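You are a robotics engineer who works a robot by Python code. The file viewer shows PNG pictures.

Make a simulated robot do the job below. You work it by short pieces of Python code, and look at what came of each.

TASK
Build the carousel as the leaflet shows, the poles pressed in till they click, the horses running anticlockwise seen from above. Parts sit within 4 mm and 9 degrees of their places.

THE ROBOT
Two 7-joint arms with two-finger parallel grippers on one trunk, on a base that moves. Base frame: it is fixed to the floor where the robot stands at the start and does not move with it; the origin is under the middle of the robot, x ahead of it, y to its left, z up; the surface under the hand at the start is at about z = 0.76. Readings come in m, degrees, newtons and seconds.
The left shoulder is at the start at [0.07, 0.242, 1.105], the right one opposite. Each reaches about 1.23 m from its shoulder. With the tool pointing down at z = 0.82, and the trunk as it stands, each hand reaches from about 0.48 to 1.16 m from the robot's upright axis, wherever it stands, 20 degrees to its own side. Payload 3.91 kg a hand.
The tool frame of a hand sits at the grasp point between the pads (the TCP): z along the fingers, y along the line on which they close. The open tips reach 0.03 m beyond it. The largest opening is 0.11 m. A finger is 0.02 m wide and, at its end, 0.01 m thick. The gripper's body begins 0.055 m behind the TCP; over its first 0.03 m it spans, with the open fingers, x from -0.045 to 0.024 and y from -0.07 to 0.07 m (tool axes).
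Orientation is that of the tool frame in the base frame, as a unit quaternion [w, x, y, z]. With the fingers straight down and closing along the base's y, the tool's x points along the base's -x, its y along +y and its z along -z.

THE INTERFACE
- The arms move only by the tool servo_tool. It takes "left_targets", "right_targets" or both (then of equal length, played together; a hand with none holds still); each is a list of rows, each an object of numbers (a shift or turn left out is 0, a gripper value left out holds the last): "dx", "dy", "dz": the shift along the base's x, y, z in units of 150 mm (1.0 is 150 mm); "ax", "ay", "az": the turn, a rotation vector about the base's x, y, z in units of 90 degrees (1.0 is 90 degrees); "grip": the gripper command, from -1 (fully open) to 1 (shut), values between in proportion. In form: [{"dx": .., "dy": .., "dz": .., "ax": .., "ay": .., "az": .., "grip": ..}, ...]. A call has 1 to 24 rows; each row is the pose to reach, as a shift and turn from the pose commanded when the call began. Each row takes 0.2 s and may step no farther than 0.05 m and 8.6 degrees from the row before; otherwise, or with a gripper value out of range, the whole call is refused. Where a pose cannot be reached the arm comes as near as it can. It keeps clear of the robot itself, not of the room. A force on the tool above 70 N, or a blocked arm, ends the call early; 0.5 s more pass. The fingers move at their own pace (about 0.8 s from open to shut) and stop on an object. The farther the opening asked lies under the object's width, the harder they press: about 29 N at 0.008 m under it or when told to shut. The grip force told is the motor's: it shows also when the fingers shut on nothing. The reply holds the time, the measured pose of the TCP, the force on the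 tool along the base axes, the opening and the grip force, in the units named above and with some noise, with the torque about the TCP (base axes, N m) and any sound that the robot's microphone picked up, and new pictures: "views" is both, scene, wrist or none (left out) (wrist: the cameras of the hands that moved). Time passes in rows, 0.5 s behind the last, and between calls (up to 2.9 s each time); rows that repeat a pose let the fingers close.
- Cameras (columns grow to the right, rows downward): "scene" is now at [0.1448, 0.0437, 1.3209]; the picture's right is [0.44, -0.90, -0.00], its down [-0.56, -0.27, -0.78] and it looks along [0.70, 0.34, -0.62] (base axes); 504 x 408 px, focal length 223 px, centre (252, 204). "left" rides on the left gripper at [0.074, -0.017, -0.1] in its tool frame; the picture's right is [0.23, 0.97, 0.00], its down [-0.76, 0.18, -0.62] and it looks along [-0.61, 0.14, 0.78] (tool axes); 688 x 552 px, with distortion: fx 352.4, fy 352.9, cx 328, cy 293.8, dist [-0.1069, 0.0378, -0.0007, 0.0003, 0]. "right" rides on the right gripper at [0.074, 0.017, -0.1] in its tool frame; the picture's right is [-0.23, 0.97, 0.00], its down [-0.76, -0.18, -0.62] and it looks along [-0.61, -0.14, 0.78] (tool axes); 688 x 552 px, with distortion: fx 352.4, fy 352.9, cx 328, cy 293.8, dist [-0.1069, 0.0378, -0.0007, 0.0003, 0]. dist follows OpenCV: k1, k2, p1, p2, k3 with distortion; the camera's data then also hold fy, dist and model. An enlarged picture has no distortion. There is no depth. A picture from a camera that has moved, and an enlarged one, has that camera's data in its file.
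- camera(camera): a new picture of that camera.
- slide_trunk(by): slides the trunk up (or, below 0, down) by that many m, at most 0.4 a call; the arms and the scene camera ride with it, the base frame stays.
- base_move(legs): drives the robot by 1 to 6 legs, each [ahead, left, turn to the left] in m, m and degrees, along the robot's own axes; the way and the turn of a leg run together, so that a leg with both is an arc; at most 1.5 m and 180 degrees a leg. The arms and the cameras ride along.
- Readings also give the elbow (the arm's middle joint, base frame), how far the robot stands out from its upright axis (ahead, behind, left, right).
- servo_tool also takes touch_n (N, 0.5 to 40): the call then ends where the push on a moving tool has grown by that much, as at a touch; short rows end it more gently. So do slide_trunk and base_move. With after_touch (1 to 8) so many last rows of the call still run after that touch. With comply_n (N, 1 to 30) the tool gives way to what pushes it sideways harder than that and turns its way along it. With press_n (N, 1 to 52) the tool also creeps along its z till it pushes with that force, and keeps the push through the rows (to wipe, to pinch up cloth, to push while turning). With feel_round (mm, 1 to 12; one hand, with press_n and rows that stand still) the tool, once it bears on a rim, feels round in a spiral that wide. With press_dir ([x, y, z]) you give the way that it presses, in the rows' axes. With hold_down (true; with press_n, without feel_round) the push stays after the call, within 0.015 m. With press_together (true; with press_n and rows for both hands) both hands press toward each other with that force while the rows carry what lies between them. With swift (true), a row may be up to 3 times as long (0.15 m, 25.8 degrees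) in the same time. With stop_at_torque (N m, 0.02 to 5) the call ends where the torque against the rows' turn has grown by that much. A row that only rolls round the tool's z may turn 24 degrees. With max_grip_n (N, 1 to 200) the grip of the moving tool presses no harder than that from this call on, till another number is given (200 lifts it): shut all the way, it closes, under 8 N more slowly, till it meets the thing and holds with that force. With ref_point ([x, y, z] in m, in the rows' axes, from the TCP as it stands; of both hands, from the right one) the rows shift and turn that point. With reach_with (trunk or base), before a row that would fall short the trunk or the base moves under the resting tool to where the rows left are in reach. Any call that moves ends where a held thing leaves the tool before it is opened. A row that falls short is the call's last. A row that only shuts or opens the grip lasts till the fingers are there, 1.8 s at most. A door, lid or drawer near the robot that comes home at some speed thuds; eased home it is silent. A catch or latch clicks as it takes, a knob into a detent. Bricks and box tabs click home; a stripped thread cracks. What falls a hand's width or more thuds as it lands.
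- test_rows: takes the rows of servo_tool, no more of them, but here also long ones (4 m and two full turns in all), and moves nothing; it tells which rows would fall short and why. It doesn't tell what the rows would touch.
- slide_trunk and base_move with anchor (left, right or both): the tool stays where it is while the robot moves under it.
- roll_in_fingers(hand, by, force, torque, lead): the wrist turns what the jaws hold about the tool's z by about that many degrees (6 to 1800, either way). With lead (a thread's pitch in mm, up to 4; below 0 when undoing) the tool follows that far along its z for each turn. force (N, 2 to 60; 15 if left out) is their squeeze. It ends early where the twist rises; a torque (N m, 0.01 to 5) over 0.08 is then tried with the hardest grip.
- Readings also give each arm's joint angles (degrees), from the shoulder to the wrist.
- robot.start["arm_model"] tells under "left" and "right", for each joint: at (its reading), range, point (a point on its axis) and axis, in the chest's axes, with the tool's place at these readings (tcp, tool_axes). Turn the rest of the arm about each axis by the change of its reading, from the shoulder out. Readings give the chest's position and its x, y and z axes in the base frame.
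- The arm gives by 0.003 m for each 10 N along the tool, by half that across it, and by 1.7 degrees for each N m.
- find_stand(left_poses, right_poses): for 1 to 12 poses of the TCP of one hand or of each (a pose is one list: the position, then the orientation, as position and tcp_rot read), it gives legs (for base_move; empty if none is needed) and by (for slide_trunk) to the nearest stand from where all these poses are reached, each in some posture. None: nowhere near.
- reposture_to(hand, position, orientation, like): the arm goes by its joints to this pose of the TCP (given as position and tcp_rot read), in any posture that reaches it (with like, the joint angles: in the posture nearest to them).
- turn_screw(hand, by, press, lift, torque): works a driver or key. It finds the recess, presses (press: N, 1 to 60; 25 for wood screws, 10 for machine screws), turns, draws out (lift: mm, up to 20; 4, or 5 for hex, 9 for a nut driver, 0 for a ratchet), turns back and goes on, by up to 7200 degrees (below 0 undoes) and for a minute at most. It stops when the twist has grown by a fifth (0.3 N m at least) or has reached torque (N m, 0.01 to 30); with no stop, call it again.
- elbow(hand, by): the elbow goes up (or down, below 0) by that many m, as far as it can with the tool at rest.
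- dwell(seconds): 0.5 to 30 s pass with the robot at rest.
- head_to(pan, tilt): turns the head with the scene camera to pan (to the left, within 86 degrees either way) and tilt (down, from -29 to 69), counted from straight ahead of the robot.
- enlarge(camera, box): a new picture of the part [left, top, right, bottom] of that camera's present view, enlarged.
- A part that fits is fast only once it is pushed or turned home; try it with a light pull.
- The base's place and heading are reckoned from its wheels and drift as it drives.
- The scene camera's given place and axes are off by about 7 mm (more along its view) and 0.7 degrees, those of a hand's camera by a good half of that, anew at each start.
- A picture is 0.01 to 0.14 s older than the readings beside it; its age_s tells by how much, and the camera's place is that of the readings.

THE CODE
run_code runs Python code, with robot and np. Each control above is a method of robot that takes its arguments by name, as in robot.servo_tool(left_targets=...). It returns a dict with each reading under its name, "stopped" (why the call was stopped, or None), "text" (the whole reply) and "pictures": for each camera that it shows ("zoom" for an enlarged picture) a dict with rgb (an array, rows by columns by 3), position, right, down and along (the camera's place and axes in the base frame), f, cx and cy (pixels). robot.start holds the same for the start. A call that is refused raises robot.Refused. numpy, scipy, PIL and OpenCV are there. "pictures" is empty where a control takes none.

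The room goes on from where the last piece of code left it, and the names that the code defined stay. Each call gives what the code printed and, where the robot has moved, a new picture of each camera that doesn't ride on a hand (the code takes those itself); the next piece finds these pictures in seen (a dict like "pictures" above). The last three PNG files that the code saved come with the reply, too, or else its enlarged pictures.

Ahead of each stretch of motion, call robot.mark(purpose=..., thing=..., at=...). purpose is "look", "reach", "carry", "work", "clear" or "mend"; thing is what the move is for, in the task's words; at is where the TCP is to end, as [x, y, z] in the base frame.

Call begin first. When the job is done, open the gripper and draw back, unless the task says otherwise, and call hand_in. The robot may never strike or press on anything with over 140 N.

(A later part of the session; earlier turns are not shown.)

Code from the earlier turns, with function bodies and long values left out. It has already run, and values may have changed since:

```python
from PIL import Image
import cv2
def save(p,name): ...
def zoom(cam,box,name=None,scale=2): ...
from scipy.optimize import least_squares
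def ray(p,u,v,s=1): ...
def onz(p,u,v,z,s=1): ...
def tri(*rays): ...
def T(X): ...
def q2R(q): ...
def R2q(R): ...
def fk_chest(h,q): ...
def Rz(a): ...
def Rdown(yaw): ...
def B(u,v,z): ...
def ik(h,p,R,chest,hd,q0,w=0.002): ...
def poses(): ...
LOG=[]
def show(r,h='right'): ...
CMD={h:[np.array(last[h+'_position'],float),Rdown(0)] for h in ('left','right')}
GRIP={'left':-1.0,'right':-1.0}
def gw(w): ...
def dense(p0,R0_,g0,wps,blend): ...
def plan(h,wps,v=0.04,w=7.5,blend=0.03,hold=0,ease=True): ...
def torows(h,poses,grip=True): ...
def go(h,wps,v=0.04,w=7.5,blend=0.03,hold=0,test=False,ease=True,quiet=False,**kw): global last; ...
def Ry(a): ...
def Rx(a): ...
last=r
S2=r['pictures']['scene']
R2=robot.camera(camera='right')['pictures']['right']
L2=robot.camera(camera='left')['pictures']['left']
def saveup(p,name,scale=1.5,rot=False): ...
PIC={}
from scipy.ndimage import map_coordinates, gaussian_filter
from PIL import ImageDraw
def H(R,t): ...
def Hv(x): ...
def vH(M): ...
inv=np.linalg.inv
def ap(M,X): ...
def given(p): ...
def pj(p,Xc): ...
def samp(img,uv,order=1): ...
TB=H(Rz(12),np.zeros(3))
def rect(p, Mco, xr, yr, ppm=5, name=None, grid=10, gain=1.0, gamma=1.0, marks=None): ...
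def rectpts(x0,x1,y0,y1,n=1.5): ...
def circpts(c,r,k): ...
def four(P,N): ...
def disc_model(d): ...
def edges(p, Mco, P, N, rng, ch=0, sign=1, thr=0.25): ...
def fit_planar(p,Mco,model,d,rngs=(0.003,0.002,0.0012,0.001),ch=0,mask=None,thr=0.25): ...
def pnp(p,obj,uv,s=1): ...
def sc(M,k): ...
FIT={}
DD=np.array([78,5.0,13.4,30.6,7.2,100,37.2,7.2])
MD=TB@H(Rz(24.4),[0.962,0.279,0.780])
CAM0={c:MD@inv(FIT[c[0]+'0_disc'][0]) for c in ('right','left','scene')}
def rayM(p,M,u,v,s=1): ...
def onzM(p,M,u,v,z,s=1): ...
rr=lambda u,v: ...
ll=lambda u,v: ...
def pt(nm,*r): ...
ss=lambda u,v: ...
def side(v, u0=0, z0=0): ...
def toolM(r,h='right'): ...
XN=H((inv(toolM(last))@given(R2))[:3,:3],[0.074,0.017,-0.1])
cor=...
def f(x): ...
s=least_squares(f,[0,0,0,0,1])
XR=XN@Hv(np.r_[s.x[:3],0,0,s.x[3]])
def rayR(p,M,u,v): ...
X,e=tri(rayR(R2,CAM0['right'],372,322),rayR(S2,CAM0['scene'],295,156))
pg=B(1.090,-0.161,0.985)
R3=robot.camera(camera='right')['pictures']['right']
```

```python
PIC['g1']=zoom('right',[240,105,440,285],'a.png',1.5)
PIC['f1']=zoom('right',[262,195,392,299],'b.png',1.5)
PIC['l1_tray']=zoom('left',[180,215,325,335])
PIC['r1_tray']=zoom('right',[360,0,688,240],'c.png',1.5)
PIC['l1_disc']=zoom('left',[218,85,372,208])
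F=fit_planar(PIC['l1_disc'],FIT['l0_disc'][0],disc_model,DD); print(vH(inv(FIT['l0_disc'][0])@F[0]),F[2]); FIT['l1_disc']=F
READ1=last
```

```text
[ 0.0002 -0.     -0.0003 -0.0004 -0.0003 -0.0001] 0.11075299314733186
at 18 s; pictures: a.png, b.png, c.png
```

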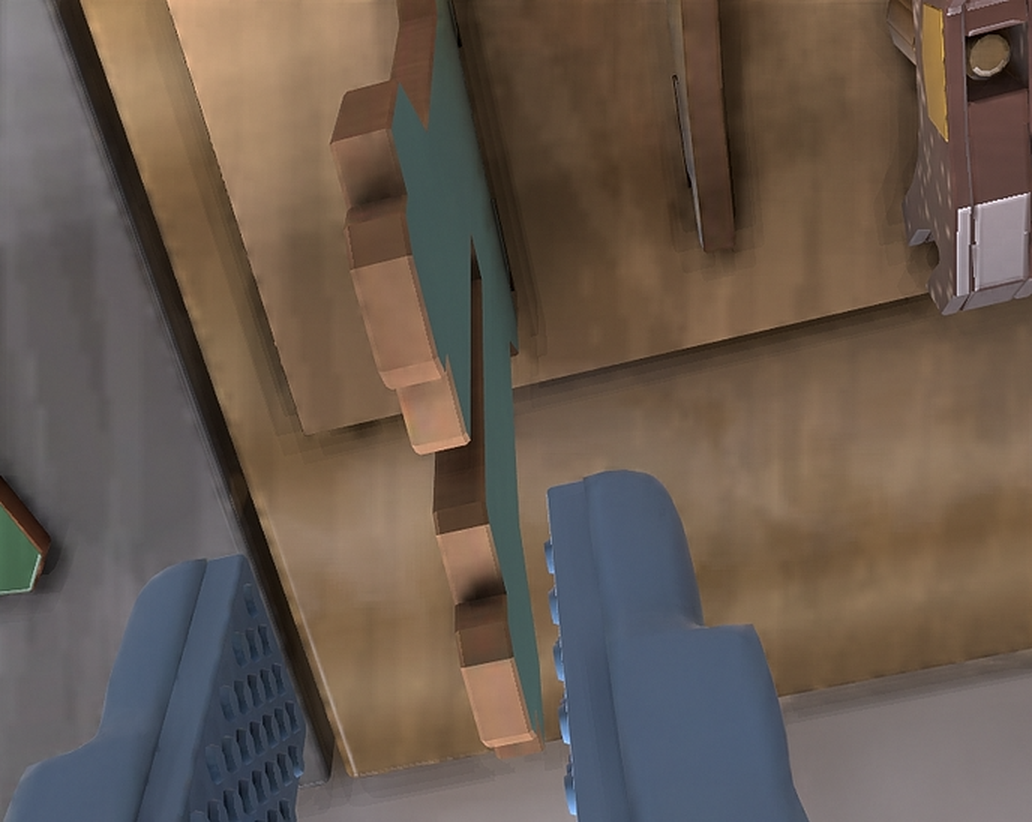

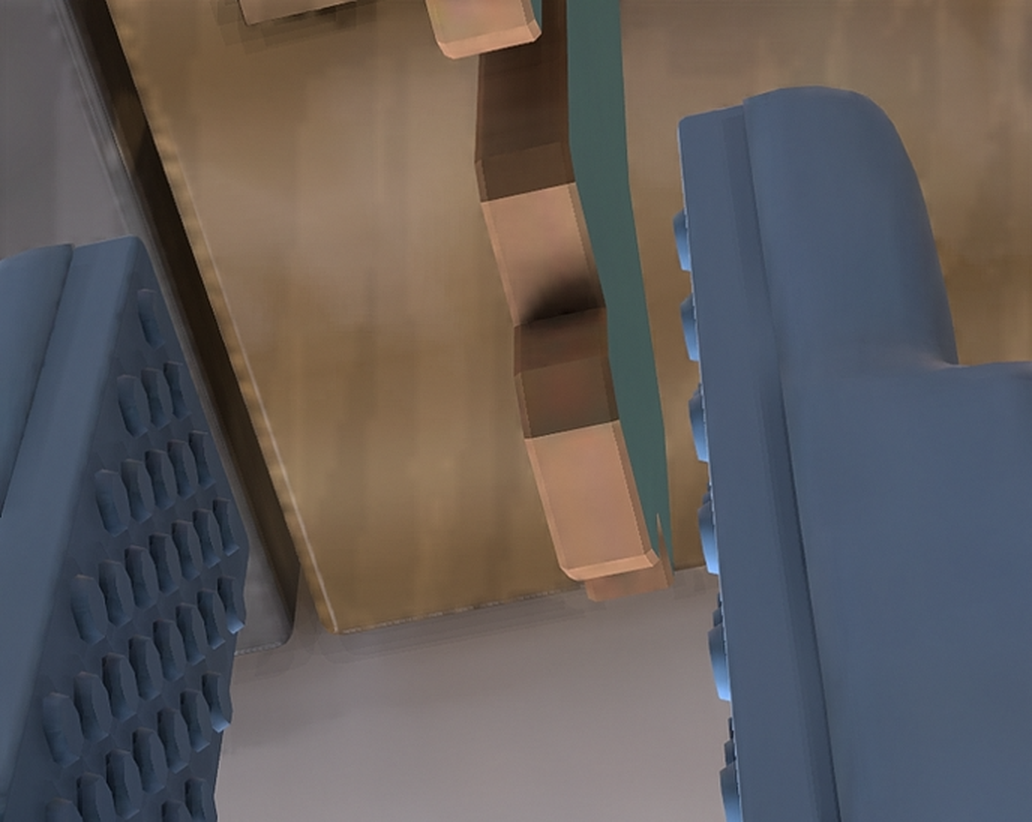

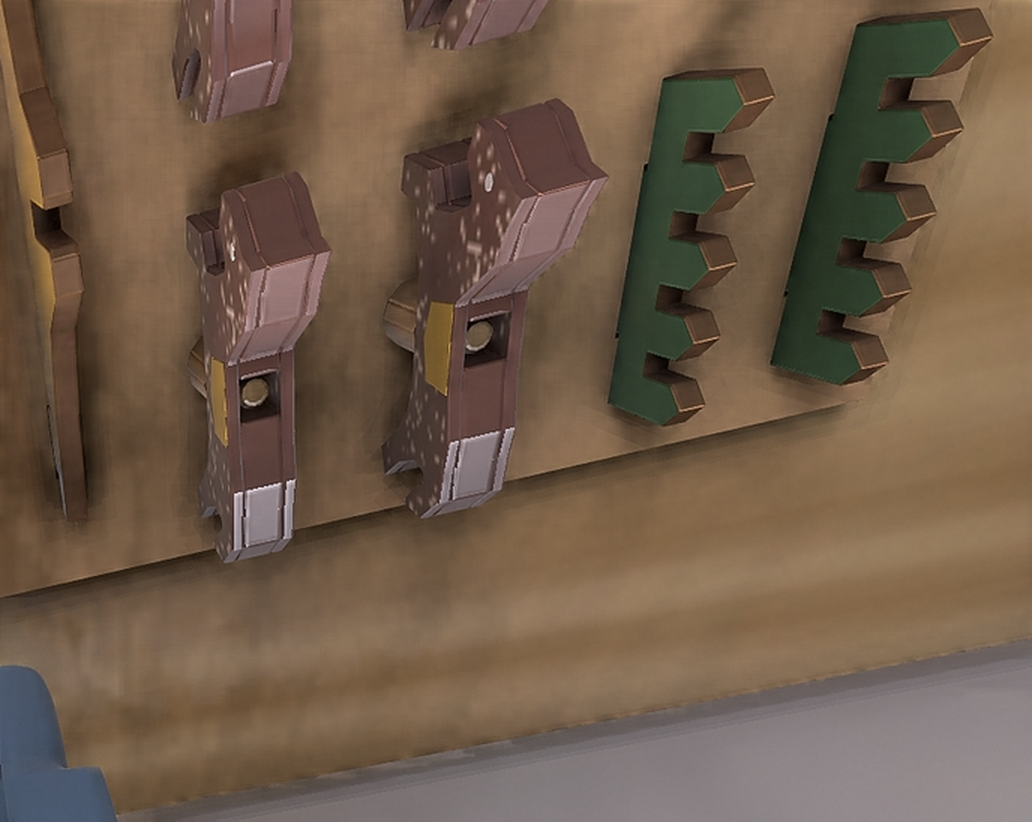

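```python
cor=[('f0_a',(1,-1,.1101),(503,193)),('f0_a',(-1,-1,.1101),(677,503)),('f0_b',(1,1,.1101),(240,223)),('f0_b',(-1,1,.1101),(239,608)),('f1',(1,-1,.0261),(139,232)),('f1',(1,1,.0261),(677,117))]
def f(x):
    X=XN@Hv(np.r_[x[:3],x[6],x[7],x[3]]); o=[]
    for n,(sx,sy,w),uv in cor:
        P=np.array([sx*x[4],sy*(w/2+x[5]),0.03]); o+=list(pj(PIC[n],ap(inv(X),P))-np.array(uv)/1.5)
    return np.r_[o,x[6]*3000,x[7]*3000]
s=least_squares(f,[0,0,0,0,.01,0,0,0]); XR=XN@Hv(np.r_[s.x[:3],s.x[6],s.x[7],s.x[3]]); print(s.x*1000,s.fun,XR[:3,3])
print('disc',vH(inv(TB)@toolM(LOG[-1][3])@XR))
# plate frame: x toward the camera, y = tool y, z down (as the tool), origin on the top shoulder
def f(x):
    M=Hv(x[:6]); c,ht,cs=x[6:9]
    P=[((36,-3,0),(331,141)),((36,3,0),(391,128)),((30-c,-3,-ht),(354,268)),((30-c,3,-ht),(413,255)),((14+c,-3,-ht),(383,376)),((14+c,3,-ht),(438,361)),
       ((-3.6-cs,-3,0),(439,535)),((-3.6-cs,3,0),(489,524)),((-14-c,-3,-ht),(461,667)),((-14-c,3,-ht),(513,657)),((-30+c,-3,-ht),(480,741)),((-30+c,3,-ht),(528,732)),
       ((3.6,3,75),(471,236)),((-36,3,150),(517,347)),((36,3,20),(400,83)),((36,-3,20),(345,92)),((26,3,40),(427,127)),((-36,3,0),(542,748))]
    return np.concatenate([pj(PIC['g1'],ap(inv(XR)@M,np.array(a)/1000))-np.array(b)/1.5 for a,b in P])
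s=least_squares(f,[0,0,.058,0,0,0,3,8,2],loss='soft_l1'); print(s.x[:3]*1000,np.degrees(s.x[3:6]),s.x[6:],s.fun.round(1))
Mg=Hv(s.x[:6]); print(vH(inv(TB)@toolM(last)@Mg))
```

```text
[ 3.7743  1.08    5.5016 -4.115   9.7678  0.7998 -0.0158 -0.1042] [-1.5084 -1.5675  0.2557  1.437  -0.4581  0.7472 -0.649  -1.3157  1.221   0.126   1.2615  0.6253 -0.0473 -0.3127] [ 0.069   0.0197 -0.0964]
disc [ 1.0211 -0.1436  1.0835  1.9984  1.5974  0.556 ]
[-1.6641  2.3253 60.598 ] [-0.1713 -0.6801 -0.3434] [ 2.9002 10.0061  2.0814] [  0.3   1.1   1.1  -0.6  -2.3   0.8  -0.1  -0.6  -2.6  -1.5   0.7  -0.7  -1.6   0.2   0.2  -0.   -1.2   0.1  -0.3  -0.4  -0.1   1.    2.2   0.3
  -0.1   0.6  -0.5 -14.1   0.3  -1.5   0.1   2.1   0.6   4.8   1.1  -0.6]
[ 1.0918 -0.1611  0.9265 -0.0142  3.1299  0.0016]
at 18 s; pictures: none, as the robot has not moved
```

```python
class Part:
    # outline in (x, z up) mm; extruded along y from y0 to y1
    def __init__(s,poly,t=6.0,y0=None,y1=None):
        s.poly=np.array(poly,float); s.y0=-t/2 if y0 is None else y0; s.y1=t/2 if y1 is None else y1
        a=s.poly; 
        if (a[:,0]*np.roll(a[:,1],-1)-a[:,1]*np.roll(a[:,0],-1)).sum()<0: s.poly=a[::-1]
        s.lo=s.poly.min(0)-2; sz=((s.poly.max(0)+2-s.lo)*10).astype(int); s.mask=np.zeros((sz[1],sz[0]),np.uint8)
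        cv2.fillPoly(s.mask,[np.round(((s.poly-s.lo)*10-0.5)*16).astype(np.int32)],1,shift=4); s.mask=cv2.erode(s.mask,np.ones((3,3),np.uint8))
    def samples(s,step=1.5):
        P=[];D=[];a=s.poly;n=len(a)
        for i in range(n):
            p,q,o=a[i],a[(i+1)%n],a[i-1]; L=np.linalg.norm(q-p); d=(q-p)/L; k=max(1,int(L/step)); k=min(k,20)
            for y in (s.y0,s.y1):
                for t in (np.arange(k)+1)/(k+1): x=p+(q-p)*t; P.append((x[0],y,x[1])); D.append((d[0],0,d[1]))
            d0=(p-o)/np.linalg.norm(p-o)
            if d0@d<0.94:
                for t in (0.2,0.35,0.5,0.65,0.8): P.append((p[0],s.y0+(s.y1-s.y0)*t,p[1])); D.append((0,1,0))
        return np.array(P)/1000,np.array(D,float)
    def blocks(s,c,P):
        # is the segment from point P to camera c (part frame, m) blocked by this part
        c=c*1000; P=P*1000; d=c-P; L=np.linalg.norm(d,axis=1); d=d/L[:,None]
        lo=np.array([s.lo[0],s.y0+0.03,s.lo[1]]); hi=np.array([s.lo[0]+s.mask.shape[1]/10,s.y1-0.03,s.lo[1]+s.mask.shape[0]/10])
        dd=np.where(abs(d)<1e-9,1e-9,d); t1=(lo-P)/dd; t2=(hi-P)/dd
        ta=np.maximum(np.minimum(t1,t2).max(1),0.05); tb=np.minimum(np.maximum(t1,t2).min(1),L); out=np.zeros(len(P),bool); m=tb>ta
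        if m.any():
            t=ta[m,None]+(tb-ta)[m,None]*np.linspace(0,1,60)**1.5; X=P[m,None]+d[m,None]*t[...,None]
            i=np.clip(((X[...,0]-s.lo[0])*10).astype(int),0,s.mask.shape[1]-1); j=np.clip(((X[...,2]-s.lo[1])*10).astype(int),0,s.mask.shape[0]-1)
            out[m]=s.mask[j,i].any(1)
        return out
def sym(half): return half+[(-x,z) for x,z in half[::-1]]
def column(kind,ht=9.0,c=3.0,hb=11.0,cs=2.0,hw=36,ww=26,z1=20,z2=40,z3=110,z4=130,Ht=150):
    bot=[(14,0),(14,-hb+c),(14+c,-hb),(30-c,-hb),(30,-hb+c),(30,0)]
    sd=[(hw,0),(hw,z1),(ww,z2),(ww,z3),(hw,z4),(hw,Ht),(30,Ht),(30,Ht+ht-c),(30-c,Ht+ht),(14+c,Ht+ht),(14,Ht+ht-c),(14,Ht)]
    if kind=='green': return Part(sym(bot+sd+[(3.6+cs,Ht),(3.6,Ht-cs),(3.6,74.5)]))
    return Part(sym([(3.6,75.5),(3.6,cs),(3.6+cs,0)]+bot+sd))
FLIP=np.diag([1.,-1,-1,1])
def finger_occ(w):
    o=[]
    for sg in (1,-1):
        a,b=sorted([sg*(w*500+0.3),sg*(w*500+12)]); o.append(Part([(-10.5,-55),(10.5,-55),(10.5,30.5),(-10.5,30.5)],y0=a,y1=b))
        a,b=sorted([sg*(w*500+0.3),sg*(w*500+17)]); o.append(Part([(-10.5,-55),(10.5,-55),(10.5,8),(-10.5,8)],y0=a,y1=b))
    o.append(Part([(-24,-110),(24,-110),(24,-54),(-24,-54)],t=114))
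    return o
def visible(part,Mco,P,occ=()):
    c=inv(Mco)[:3,3]; v=~part.blocks(c,P) if hasattr(part,'blocks') else np.ones(len(P),bool); Pc=ap(Mco,P)
    for o,M in occ: Mi=inv(M); v&=~o.blocks(Mi[:3,3],ap(Mi,Pc))
    return v
def find_edges(p,Mco,P,D,rng,gmin=2.0):
    if '_c' not in p: p['_c']=np.stack([gaussian_filter(np.sqrt(p['rgb'][...,k].astype(float)+4)*16,0.7) for k in range(3)],-1)
    uv=pj(p,ap(Mco,P)); tg=pj(p,ap(Mco,P+D*1e-4))-uv; tg/=np.linalg.norm(tg,axis=1)[:,None]+1e-12; n=np.stack([tg[:,1],-tg[:,0]],1)
    ts=np.arange(-rng-1,rng+1.01,0.25); I=0
    for k in (-1.5,0,1.5): I=I+samp(p['_c'],uv[:,None]+n[:,None]*ts[None,:,None]+tg[:,None]*k)/3
    G=np.linalg.norm(I[:,4:]-I[:,:-4],axis=2); tc=ts[2:-2]
    pk=np.zeros_like(G,bool); pk[:,1:-1]=(G[:,1:-1]>=G[:,:-2])&(G[:,1:-1]>G[:,2:])
    S=np.where(pk,np.sqrt(G)*np.exp(-0.5*(tc/(rng*0.7))**2),0); j=S.argmax(1); ii=np.arange(len(P)); g=G[ii,j]
    w=np.stack([np.clip(G[ii,np.clip(j+k,0,len(tc)-1)]-0.6*g,0,None) for k in range(-5,6)],1)+1e-9; t=tc[j]+0.25*(w*np.arange(-5,6)).sum(1)/w.sum(1)
    h,wd=p['rgb'].shape[:2]; ok=(S[ii,j]>0)&(g>gmin)&(uv[:,0]>rng+3)&(uv[:,0]<wd-rng-3)&(uv[:,1]>rng+3)&(uv[:,1]<h-rng-3)
    return uv+n*t[:,None],n,ok,np.clip(g/12,0.3,1)
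def fit_part(part,M,views,rngs=(8,5,3,2),sig=(5,5,5,2,2,2),sel=None,verbose=True,step=1.5):
    # M: part->reference frame; views: (picture, reference->camera, occluders[(Part, part->reference)])
    P,D=part.samples(step); M0=M.copy(); sig=np.r_[np.array(sig[:3])/1000,np.radians(sig[3:])]
    if sel is not None: m=sel(P*1000); P=P[m]; D=D[m]
    for rng in rngs:
        obs=[]
        for p,Mc,occ in views:
            v=visible(part,Mc@M,P,[(o,Mc@Mo) for o,Mo in occ]); e,n,ok,w=find_edges(p,Mc@M,P,D,rng); ok&=v; obs.append((p,Mc,P[ok],e[ok],n[ok],w[ok]))
        def f(x):
            Mx=M@Hv(x); return np.concatenate([((pj(p,ap(Mc@Mx,Q))-e)*n).sum(1)*w for p,Mc,Q,e,n,w in obs])
        fs=max(0.4,rng/6)
        def g(x):
            r=f(x); r=np.sign(r)*fs*np.sqrt(np.log1p((r/fs)**2)); return np.r_[r,2*vH(inv(M0)@M@Hv(x))/sig]
        s=least_squares(g,np.zeros(6),x_scale=[1e-3]*3+[1e-2]*3); r=f(s.x); M=M@Hv(s.x)
    if verbose: print('  fit n',[len(o[2]) for o in obs],'med',np.median(abs(r)).round(2),'in',(abs(r)<1).mean().round(2),'sd mm/deg',(np.sqrt(np.diag(inv(s.jac.T@s.jac)))*[1000,1000,1000,57,57,57]).round(2))
    return M
def overlay(p,items,name,scale=1.5,occ=(),gamma=0.75,crop=None):
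    im=(255*(p['rgb']/255.)**gamma).astype(np.uint8); I=Image.fromarray(im); I=I.resize((int(I.width*scale),int(I.height*scale)),Image.LANCZOS); d=ImageDraw.Draw(I)
    for it in items:
        if isinstance(it[0],np.ndarray): P,Mco=it; v=np.ones(len(P),bool)
        else:
            part,Mco=it; P,_=part.samples(0.8); v=visible(part,Mco,P,occ)
        for x,y in pj(p,ap(Mco,P[v]))*scale: d.rectangle([x-1,y-1,x,y],fill=(255,0,255) if not isinstance(it[0],np.ndarray) else (0,255,0))
    if crop: I=I.crop(crop)
    I.save(name)
GREEN=column('green'); PINK=column('pink')
M=Mg@FLIP@H(np.eye(3),[0,0,-0.15])
occ=[(o,np.eye(4)) for o in finger_occ(0.026)]
Mg2=fit_part(GREEN,M,[(PIC['g1'],inv(XR),occ)],sel=lambda P:P[:,2]>0)
def pr(nm,M): x=vH(M); print(nm,(x[:3]*1000).round(2),np.degrees(x[3:]).round(2))
pr('top in tool',Mg2@H(np.eye(3),[0,0,.15])@FLIP)
overlay(PIC['g1'],[(GREEN,inv(XR)@Mg2)],'a.png')
CL1=FIT['l1_disc'][0]@inv(MD)
Ml=fit_part(GREEN,TB@H(Rz(180),[1.089,-0.162,0.778]),[(PIC['l1_tray'],CL1,[])],sel=lambda P:P[:,2]>45,sig=(5,1,5,.5,2,.5)); pr('left view',inv(TB)@Ml@H(Rz(180),[0,0,0]))
overlay(PIC['l1_tray'],[(GREEN,CL1@Ml)],'b.png',3,crop=(500,550,1300,1400))
```

```text
fit n [385] med 0.14 in 0.91 sd mm/deg [0.23 0.07 0.15 0.03 0.08 0.03]
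top in tool [-1.36  2.46 58.97] [-0.16 -0.42 -0.51]
  fit n [379] med 0.21 in 0.95 sd mm/deg [0.27 0.48 0.21 0.21 0.1  0.2 ]
left view [1089.31 -162.29  777.38] [ 0.19  0.14 -0.25]
at 18 s; pictures: a.png, b.png
```

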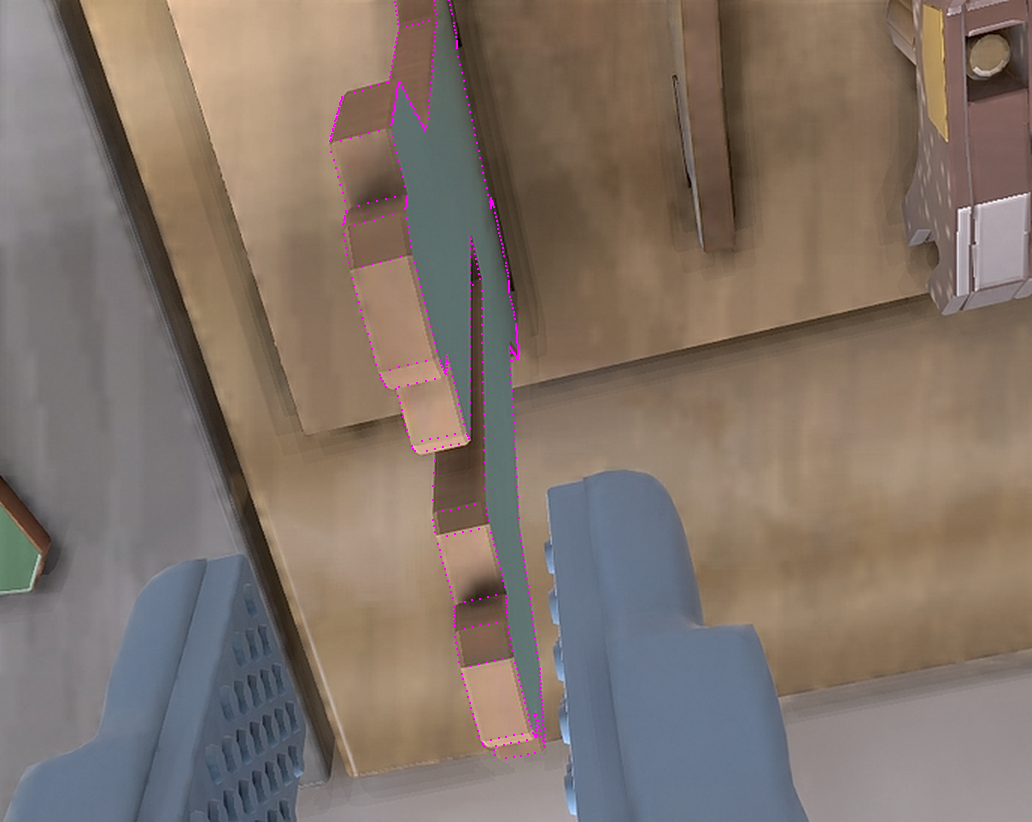

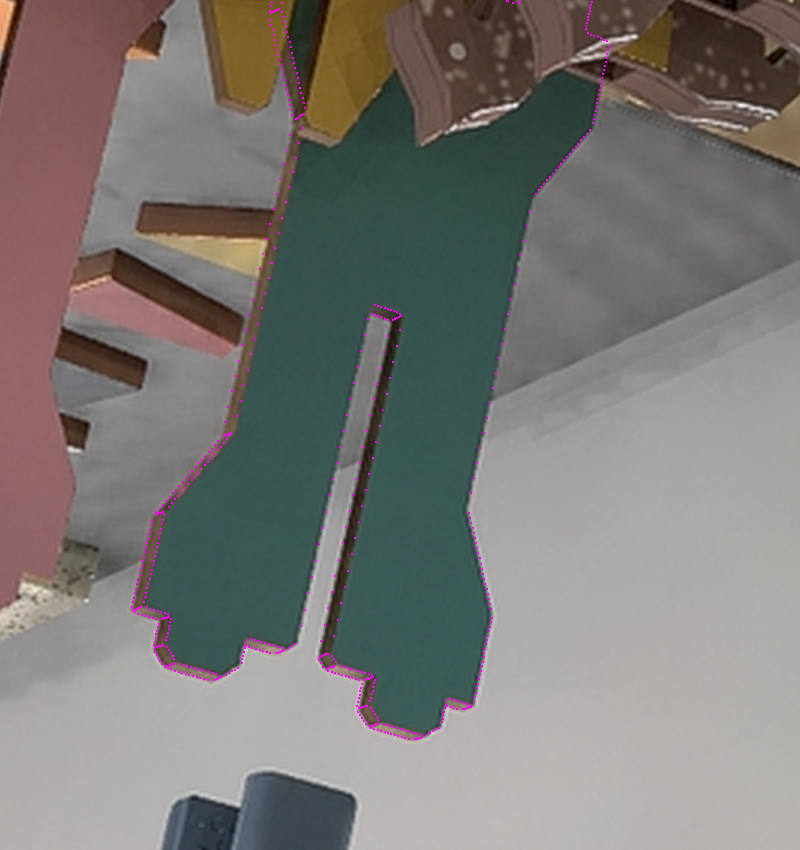

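```python
def cmdM(h='right'): return H(CMD[h][1],CMD[h][0])
def Tr(x,y,z): return H(np.eye(3),np.array([x,y,z])/1000)
def yaw_of(R): return np.degrees(np.arctan2(-R[0,1],R[1,1]))   # yaw of Rdown
def grasp_target(Mtop,zgrip,xoff=0):
    # Mtop: grasp feature in the tool frame; go so that it lies at tool (xoff,0,zgrip), keeping the tool upright
    W=cmdM()@Mtop; R=Rdown(yaw_of(W[:3,:3])); return W[:3,3]-R@np.array([xoff,0,zgrip])/1000,R
def shut(h='right',g=1.0,**kw):
    global last
    r=robot.servo_tool(**{h+'_targets':[dict(grip=g)]},**kw); GRIP[h]=g; last=r; show(r,h); return r
def descend_close(p,R,mid=None,v=0.025,h='right',**kw):
    global last
    wps=([(mid,R)] if mid is not None else [])+[(p,R)]
    poses=plan(h,wps,v=v,blend=0.01,hold=1); poses.append((p,R,1.0))
    r=robot.servo_tool(**{h+'_targets':torows(h,poses)},**kw); last=r
    CMD[h]=[p.copy(),R] if not r['stopped'] else [np.array(r[h+'_position']),R]; GRIP[h]=1.0
    LOG.append((h,CMD[h][0].copy(),CMD[h][1].copy(),{k:v for k,v in r.items() if k!='pictures'}))
    show(r,h); print('   err mm',((np.array(r[h+'_position'])-CMD[h][0])*1000).round(1),extra(r)); return r
def extra(r): return [l for l in r['text'].split('\n') if not any(l.startswith(k) for k in ('clock','left_','right_','trunk travel','robot x','stands out','chest','head pan'))]
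p,R=grasp_target(Mg2@Tr(0,0,150)@FLIP,-10); print(T(p),yaw_of(R))
robot.mark(purpose='reach',thing='green column plate',at=p.tolist())
r=descend_close(p,R,mid=p+[0,0,0.05])
PIC['g2']=zoom('right',[215,0,445,330],'a.png',1.5)
```

```text
[ 1.0914 -0.1585  0.916 ] 12.513582246518208
t 19.4 stop None | right T [ 1.0914 -0.1607  0.9174] F [-0.4, -0.7, 0.4] M [0.02, 0.01, -0.02] w 0.0055 g 29.2
   q [70.2, 36.0, -83.9, 65.6, -102.6, 78.1, -150.4] elbow [ 0.642 -0.374  1.226] chest [0.1142, 0.1865, 1.377] out [1.014, 0.27, 0.689, 0.615]
   err mm [ 0.5 -2.1  1.4] ["right joints allow a turn about the tool's z of: [330.0, -20.0]"]
at 19 s; pictures: scene, a.png
```

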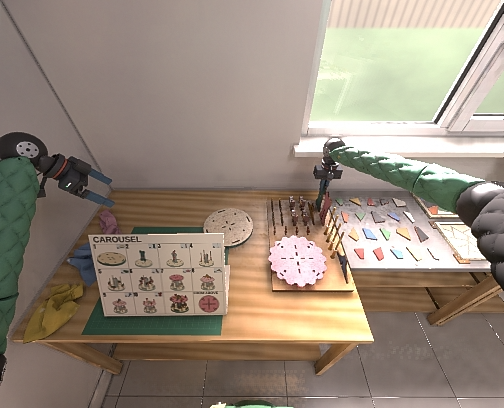

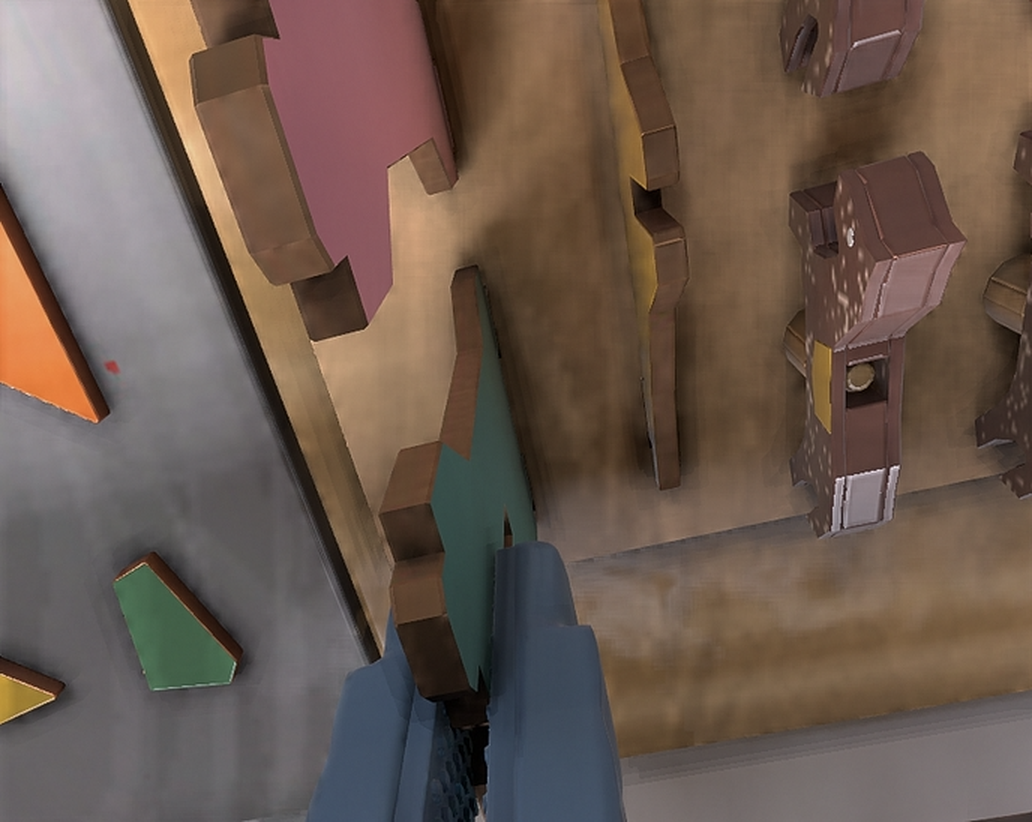

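```python
p0=CMD['right'][0].copy(); Rp=Rdown(12+24.4)
ph=B(0.9659,0.2805,0.945)-np.array([0.0005,-0.0021,0.0017])
wps=[(p0+[0,0,0.035],None),(p0+[0,0,0.125],None),(ph+[0,0,0.085],Rp),(ph,Rp)]
go('right',wps,test=True)
robot.mark(purpose='carry',thing='green column plate',at=(ph-[0,0,0.026]).tolist())
r=go('right',wps,v=[0.015,0.04,0.045,0.03],blend=[0,0.06,0.06],hold=1)
R4=robot.camera(camera='right')['pictures']['right']; save(R4,'a.png')
PIC['l2']=zoom('left',[215,85,375,290],'b.png',1.5)
```

```text
18 rows: every row is in reach
t 23.9 stop None | right T [0.9646 0.2802 0.945 ] F [-0.1, -0.6, -0.5] M [0.0, -0.01, 0.03] w 0.0055 g 29.0
   q [72.3, 11.8, -89.6, 76.7, -106.7, 82.7, -138.3] elbow [ 0.721 -0.16   1.216] chest [0.1132, 0.1888, 1.3766] out [0.884, 0.27, 0.691, 0.391]
   err mm [-0.7 -2.7  1.7] deg [-0.07 -0.14  0.07]
   >> ["right joints allow a turn about the tool's z of: [340.0, -30.0]"]
at 24 s; pictures: scene, a.png, b.png
```

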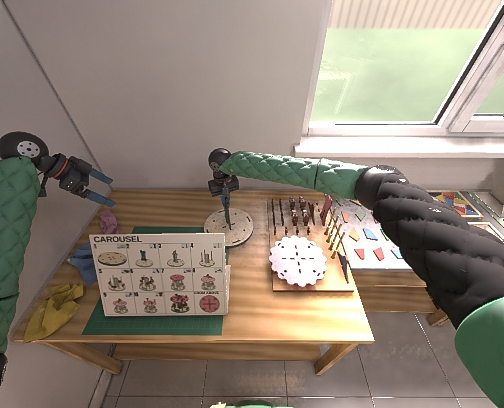

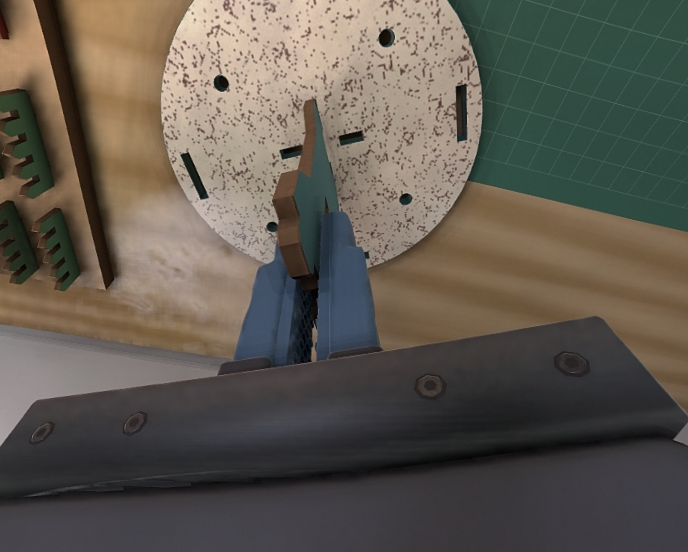

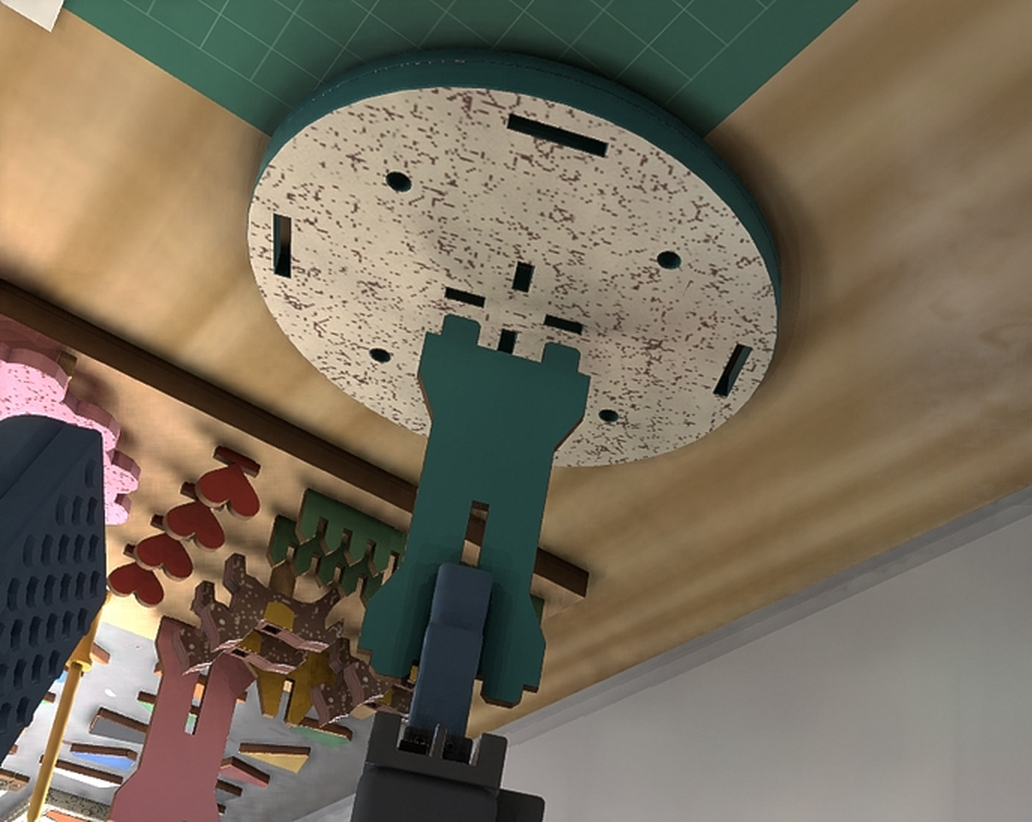

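```python
PLACED=[]
RAW={'right':R4,'left':L2,'scene':S2}
def zoom_on(cam,Mco,P,margin=8,minw=None):
    p=RAW[cam]; Xc=ap(Mco,P); Xc=Xc[Xc[:,2]>0.02]; uv=pj(p,Xc); h,w=p['rgb'].shape[:2]
    lo=np.clip(uv.min(0)-margin,0,[w,h]); hi=np.clip(uv.max(0)+margin,0,[w,h])
    bw=max(hi[0]-lo[0],(hi[1]-lo[1])*w/h,minw or w/6); bw=min(bw,w); bh=bw*h/w; c=(lo+hi)/2
    c=np.clip(c,[bw/2,bh/2],[w-bw/2,h-bh/2])
    return zoom(cam,np.round([c[0]-bw/2,c[1]-bh/2,c[0]+bw/2,c[1]+bh/2]))
def box3(x,y,z): return np.array([(a,b,c) for a in x for b in y for c in z])/1000
DP,DN=disc_model(DD)
def see_disc(cam,Mco,occ,rngs=(0.003,0.002,0.0012,0.001)):
    p=zoom_on(cam,Mco,DP,6)
    def mask(P):
        m=np.ones(len(P),bool)
        for dx,dy in [(0,0),(1,1),(1,-1),(-1,1),(-1,-1)]: m&=visible(None,Mco,P+np.array([dx,dy,0])*0.0015,[(o,Mco@Mo) for o,Mo in occ])
        return m
    mk=mask(DP); F=fit_planar(p,Mco,disc_model,DD,rngs=rngs,mask=lambda P:mk); print('  disc',cam,'n',F[1][2].sum(),'med',round(F[2],2)); return F[0],p
MDr=TB@H(Rz(24.4),[0.9659,0.2805,0.7784])   # disc in the reading frame
CLD=FIT['l1_disc'][0]
def hand_occ(Mtd,w): return [(o,Mtd) for o in finger_occ(w)]
Mpt=Tr(0,0,140)@FLIP
Mtd=inv(MDr)@toolM(last)
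occ=[(GREEN,Mtd@Mpt)]+hand_occ(Mtd,0.006)
CRD,pd=see_disc('right',inv(Mtd@XR),occ); Mtd2=inv(CRD)@inv(XR); pr('tool in disc by reading',Mtd@FLIP@H(Rz(180),[0,0,0])); pr('by vision',Mtd2@FLIP@H(Rz(180),[0,0,0]))
HE=[(toolM(last),CRD,cmdM())]
CLD,pl=see_disc('left',CLD,occ,rngs=(0.0015,0.001))
M=Mtd2@Mpt
pa=zoom_on('right',CRD@M,box3((-36,36),(-3,3),(-11,159)),4); pb=zoom_on('left',CLD@M,box3((-36,36),(-3,3),(-11,159)),4)
ho=hand_occ(Mtd2,0.006)
Ma=fit_part(GREEN,M,[(pa,CRD,ho)]); pr('right only',Ma@H(Rz(180),[0,0,0]))
Mb=fit_part(GREEN,Ma,[(pa,CRD,ho),(pb,CLD,ho)]); pr('both',Mb@H(Rz(180),[0,0,0])); pr('in tool',inv(Mtd2)@Mb@FLIP)
overlay(pa,[(GREEN,CRD@Mb)],'a.png',occ=[(o,CRD@m) for o,m in ho]); overlay(pb,[(GREEN,CLD@Mb),(DP,CLD)],'b.png',occ=[(o,CLD@m) for o,m in ho]); overlay(pd,[(DP,CRD)],'c.png')
```

```text
disc right n 207 med 0.16
tool in disc by reading [ -1.3    0.22 166.6 ] [-0.14 -0.07  0.07]
by vision [  0.09   2.   165.25] [-0.28  0.   -0.12]
  disc left n 300 med 0.12
  fit n [313] med 0.17 in 0.9 sd mm/deg [0.17 0.05 0.27 0.03 0.07 0.08]
right only [ 1.51  1.6  24.69] [-0.08 -0.23 -0.1 ]
  fit n [315, 449] med 0.29 in 0.89 sd mm/deg [0.04 0.05 0.05 0.02 0.02 0.08]
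both [ 1.06  1.69 25.19] [-0.1  -0.2  -0.22]
in tool [ -0.98   0.38 140.06] [-0.18 -0.2   0.1 ]
at 24 s; pictures: a.png, b.png, c.png
```

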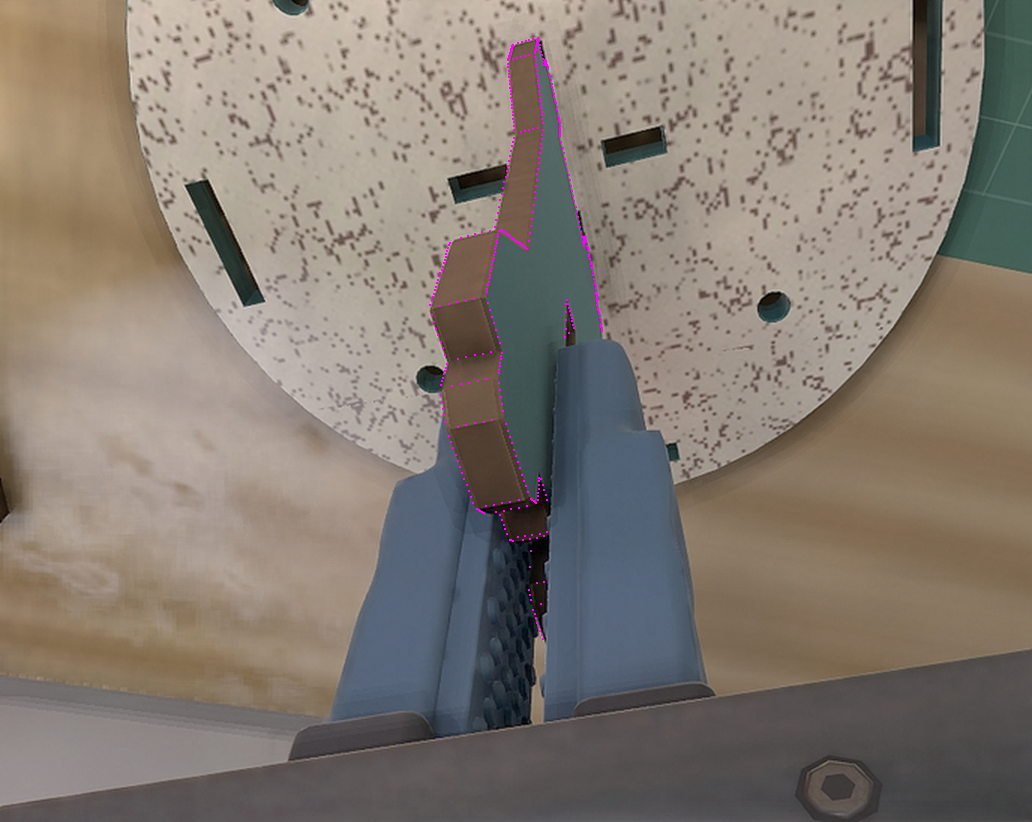

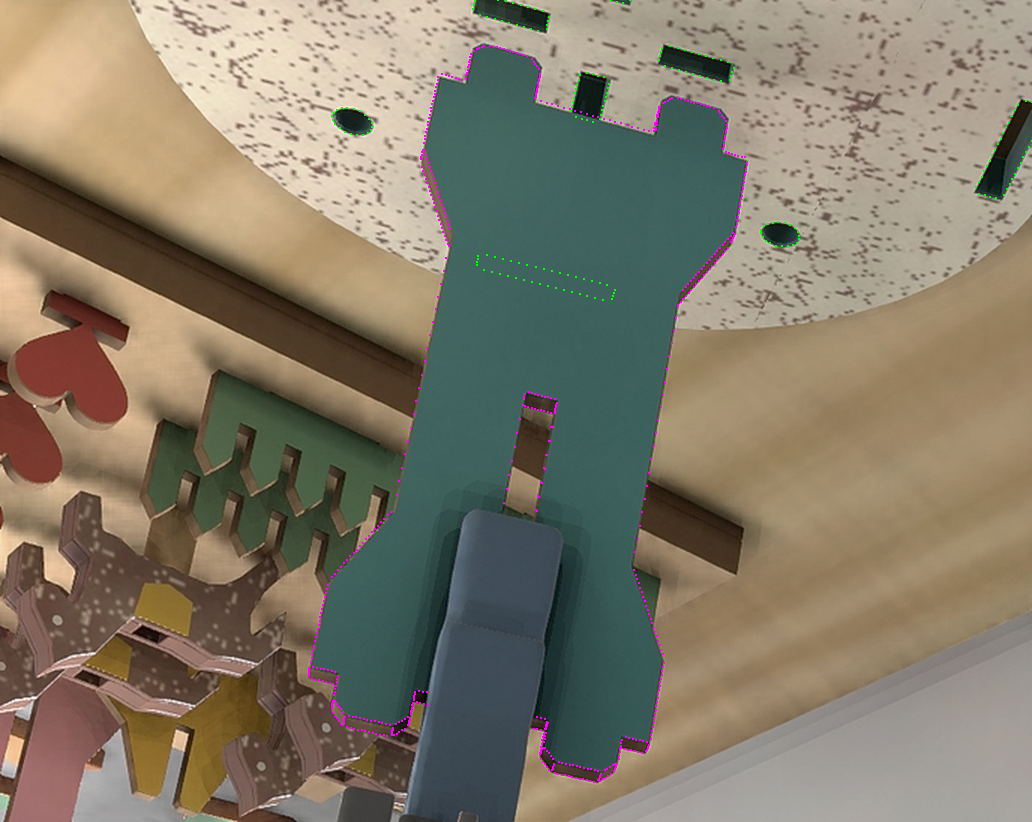

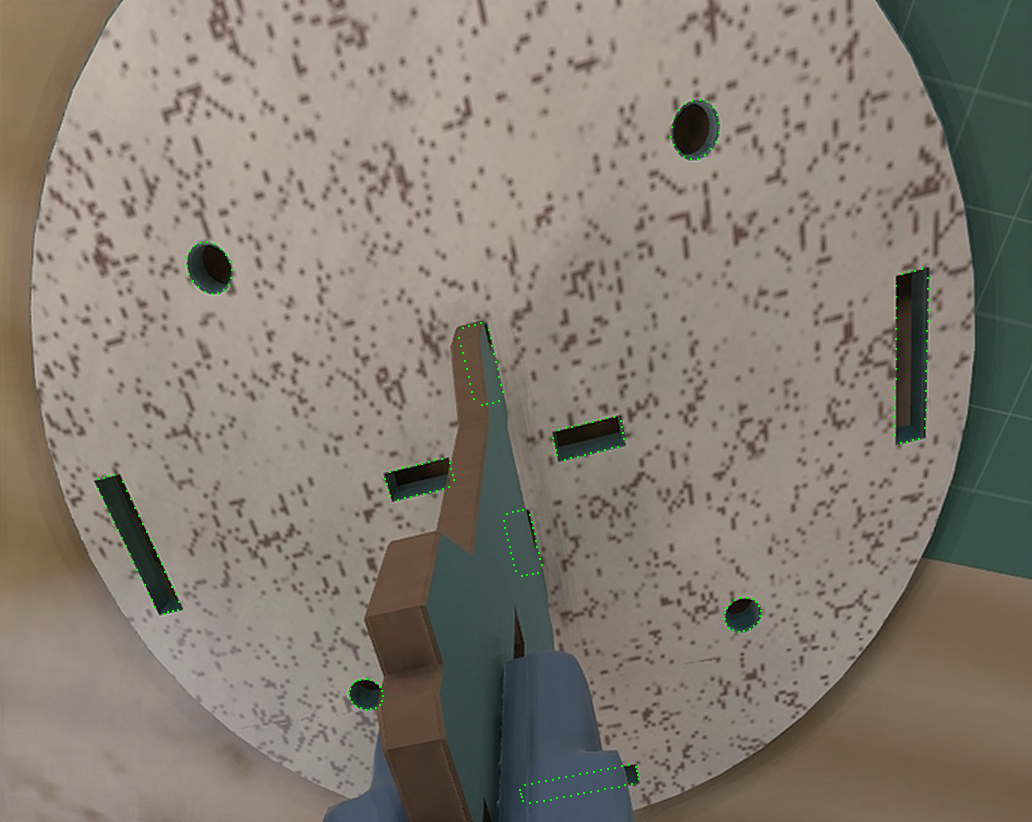

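```python
def corr(M,Mt,rot=True):
    if not rot:
        a=np.degrees(vH(Mt@inv(M))[5]); Mt=H(Rz(a)@M[:3,:3],Mt[:3,3])
    W=MDr@Mt@inv(M)@inv(MDr)@cmdM(); return W[:3,3].copy(),W[:3,:3].copy()
def insert(M,Mt,entry,press=0.5,touch=6,rot=True,v=0.005):
    p,R=corr(M,Mt,rot); up=np.array([0,0,1e-3])
    h0=(CMD['right'][0]-p)[2]*1000; za=max(entry+3,min(h0-1,entry+8))
    r=go('right',[(p+za*up,R),(p-press*up,R)],v=v,blend=0,hold=2,ease=False,touch_n=touch)
    if r['stopped']: CMD['right']=[np.array(r['right_position'])-OFF,R]
    return r
OFF=np.array([0,-0.0023,0.0017])
MGt=H(Rz(180),[0,0,0])
r=insert(Mb,MGt,11)
```

```text
t 25.4 stop stopped in row 5 (right hand): the force on the tool changed by as much as was asked; the commanded pose now lies on the row's line, as far along as the tool got | right T [0.9655 0.2791 0.9322] F [-0.4, 0.1, -0.1] M [-0.05, 0.01, 0.01] w 0.0055 g 29.3
   q [71.7, 11.6, -90.0, 75.8, -107.0, 82.0, -138.8] elbow [ 0.718 -0.16   1.213] chest [0.1134, 0.1887, 1.3765] out [0.886, 0.27, 0.691, 0.39]
   err mm [0. 0. 0.] deg [-0.14 -0.04 -0.26]
   >> ["right joints allow a turn about the tool's z of: [340.0, -30.0]", "stopped in row 5 (right hand): the force on the tool changed by as much as was asked; the commanded pose now lies on the row's line, as far along as the tool got"]
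at 25 s; pictures: scene
```

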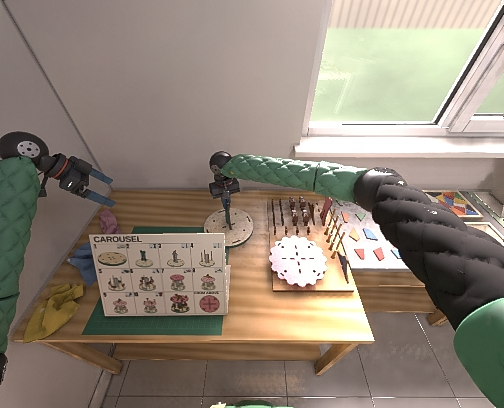

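```python
def measure(part,Mpt,w,bb,left=True,scene=False,sel=None,save=True,sig=(5,5,5,2,2,2),rngs=(8,5,3,2),step=1.5,drng=(0.003,0.002,0.0012,0.001)):
    global CLD,CRD,Mtd2,MEAS,CSD
    Mtd=inv(MDr)@toolM(last); occ=PLACED+[(part,Mtd@Mpt)]+hand_occ(Mtd,w)
    CRD,pd=see_disc('right',inv(Mtd@XR),occ,drng); Mtd2=inv(CRD)@inv(XR); HE.append((toolM(last),CRD,cmdM()))
    pr('  tool vision-reading (disc axes)',H(Mtd2[:3,:3]@Mtd[:3,:3].T,Mtd2[:3,3]-Mtd[:3,3]))
    M=Mtd2@Mpt; ho=hand_occ(Mtd2,w)+PLACED; occ=ho+[(part,M)]
    pa=zoom_on('right',CRD@M,bb,4); views=[(pa,CRD,ho)]
    if left:
        CLD,pl=see_disc('left',CLD,occ,rngs=(0.002,0.0012,0.001)); views.append((zoom_on('left',CLD@M,bb,4),CLD,ho))
    if scene:
        CSD,ps=see_disc('scene',CSD,occ+[(LEAF,inv(MDr)@TB)],rngs=(0.003,0.002,0.0015)); views.append((zoom_on('scene',CSD@M,bb,4),CSD,ho))
    M=fit_part(part,M,views,sel=sel,sig=sig,rngs=rngs,step=step)
    if save:
        for (p,C,o),n in zip(views,'abc'): overlay(p,[(part,C@M),(DP,C)],n+'.png',scale=1.5 if p['rgb'].shape[1]>600 else 2,occ=[(q,C@m) for q,m in o])
    MEAS=views; return M,inv(Mtd2)@M
Mpt=inv(Mtd2)@Mb
M,Mpt=measure(GREEN,Mpt,0.006,box3((-36,36),(-3,3),(-11,159))); pr('part',M@inv(MGt)); pr('in tool',Mpt@FLIP)
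z=zoom_on('left',CLD,box3((-36,36),(-3,3),(-5,15))); saveup(z,'c.png')
```

```text
disc right n 204 med 0.15
  tool vision-reading (disc axes) [ 1.3   1.09 -2.09] [-0.26 -0.07 -0.1 ]
  disc left n 252 med 0.12
  fit n [322, 451] med 0.29 in 0.89 sd mm/deg [0.04 0.05 0.05 0.02 0.02 0.08]
part [ 0.8  -0.52 11.64] [-0.15  0.01 -0.22]
in tool [ -0.9    0.29 140.07] [-0.15 -0.17  0.08]
at 25 s; pictures: a.png, b.png, c.png
```

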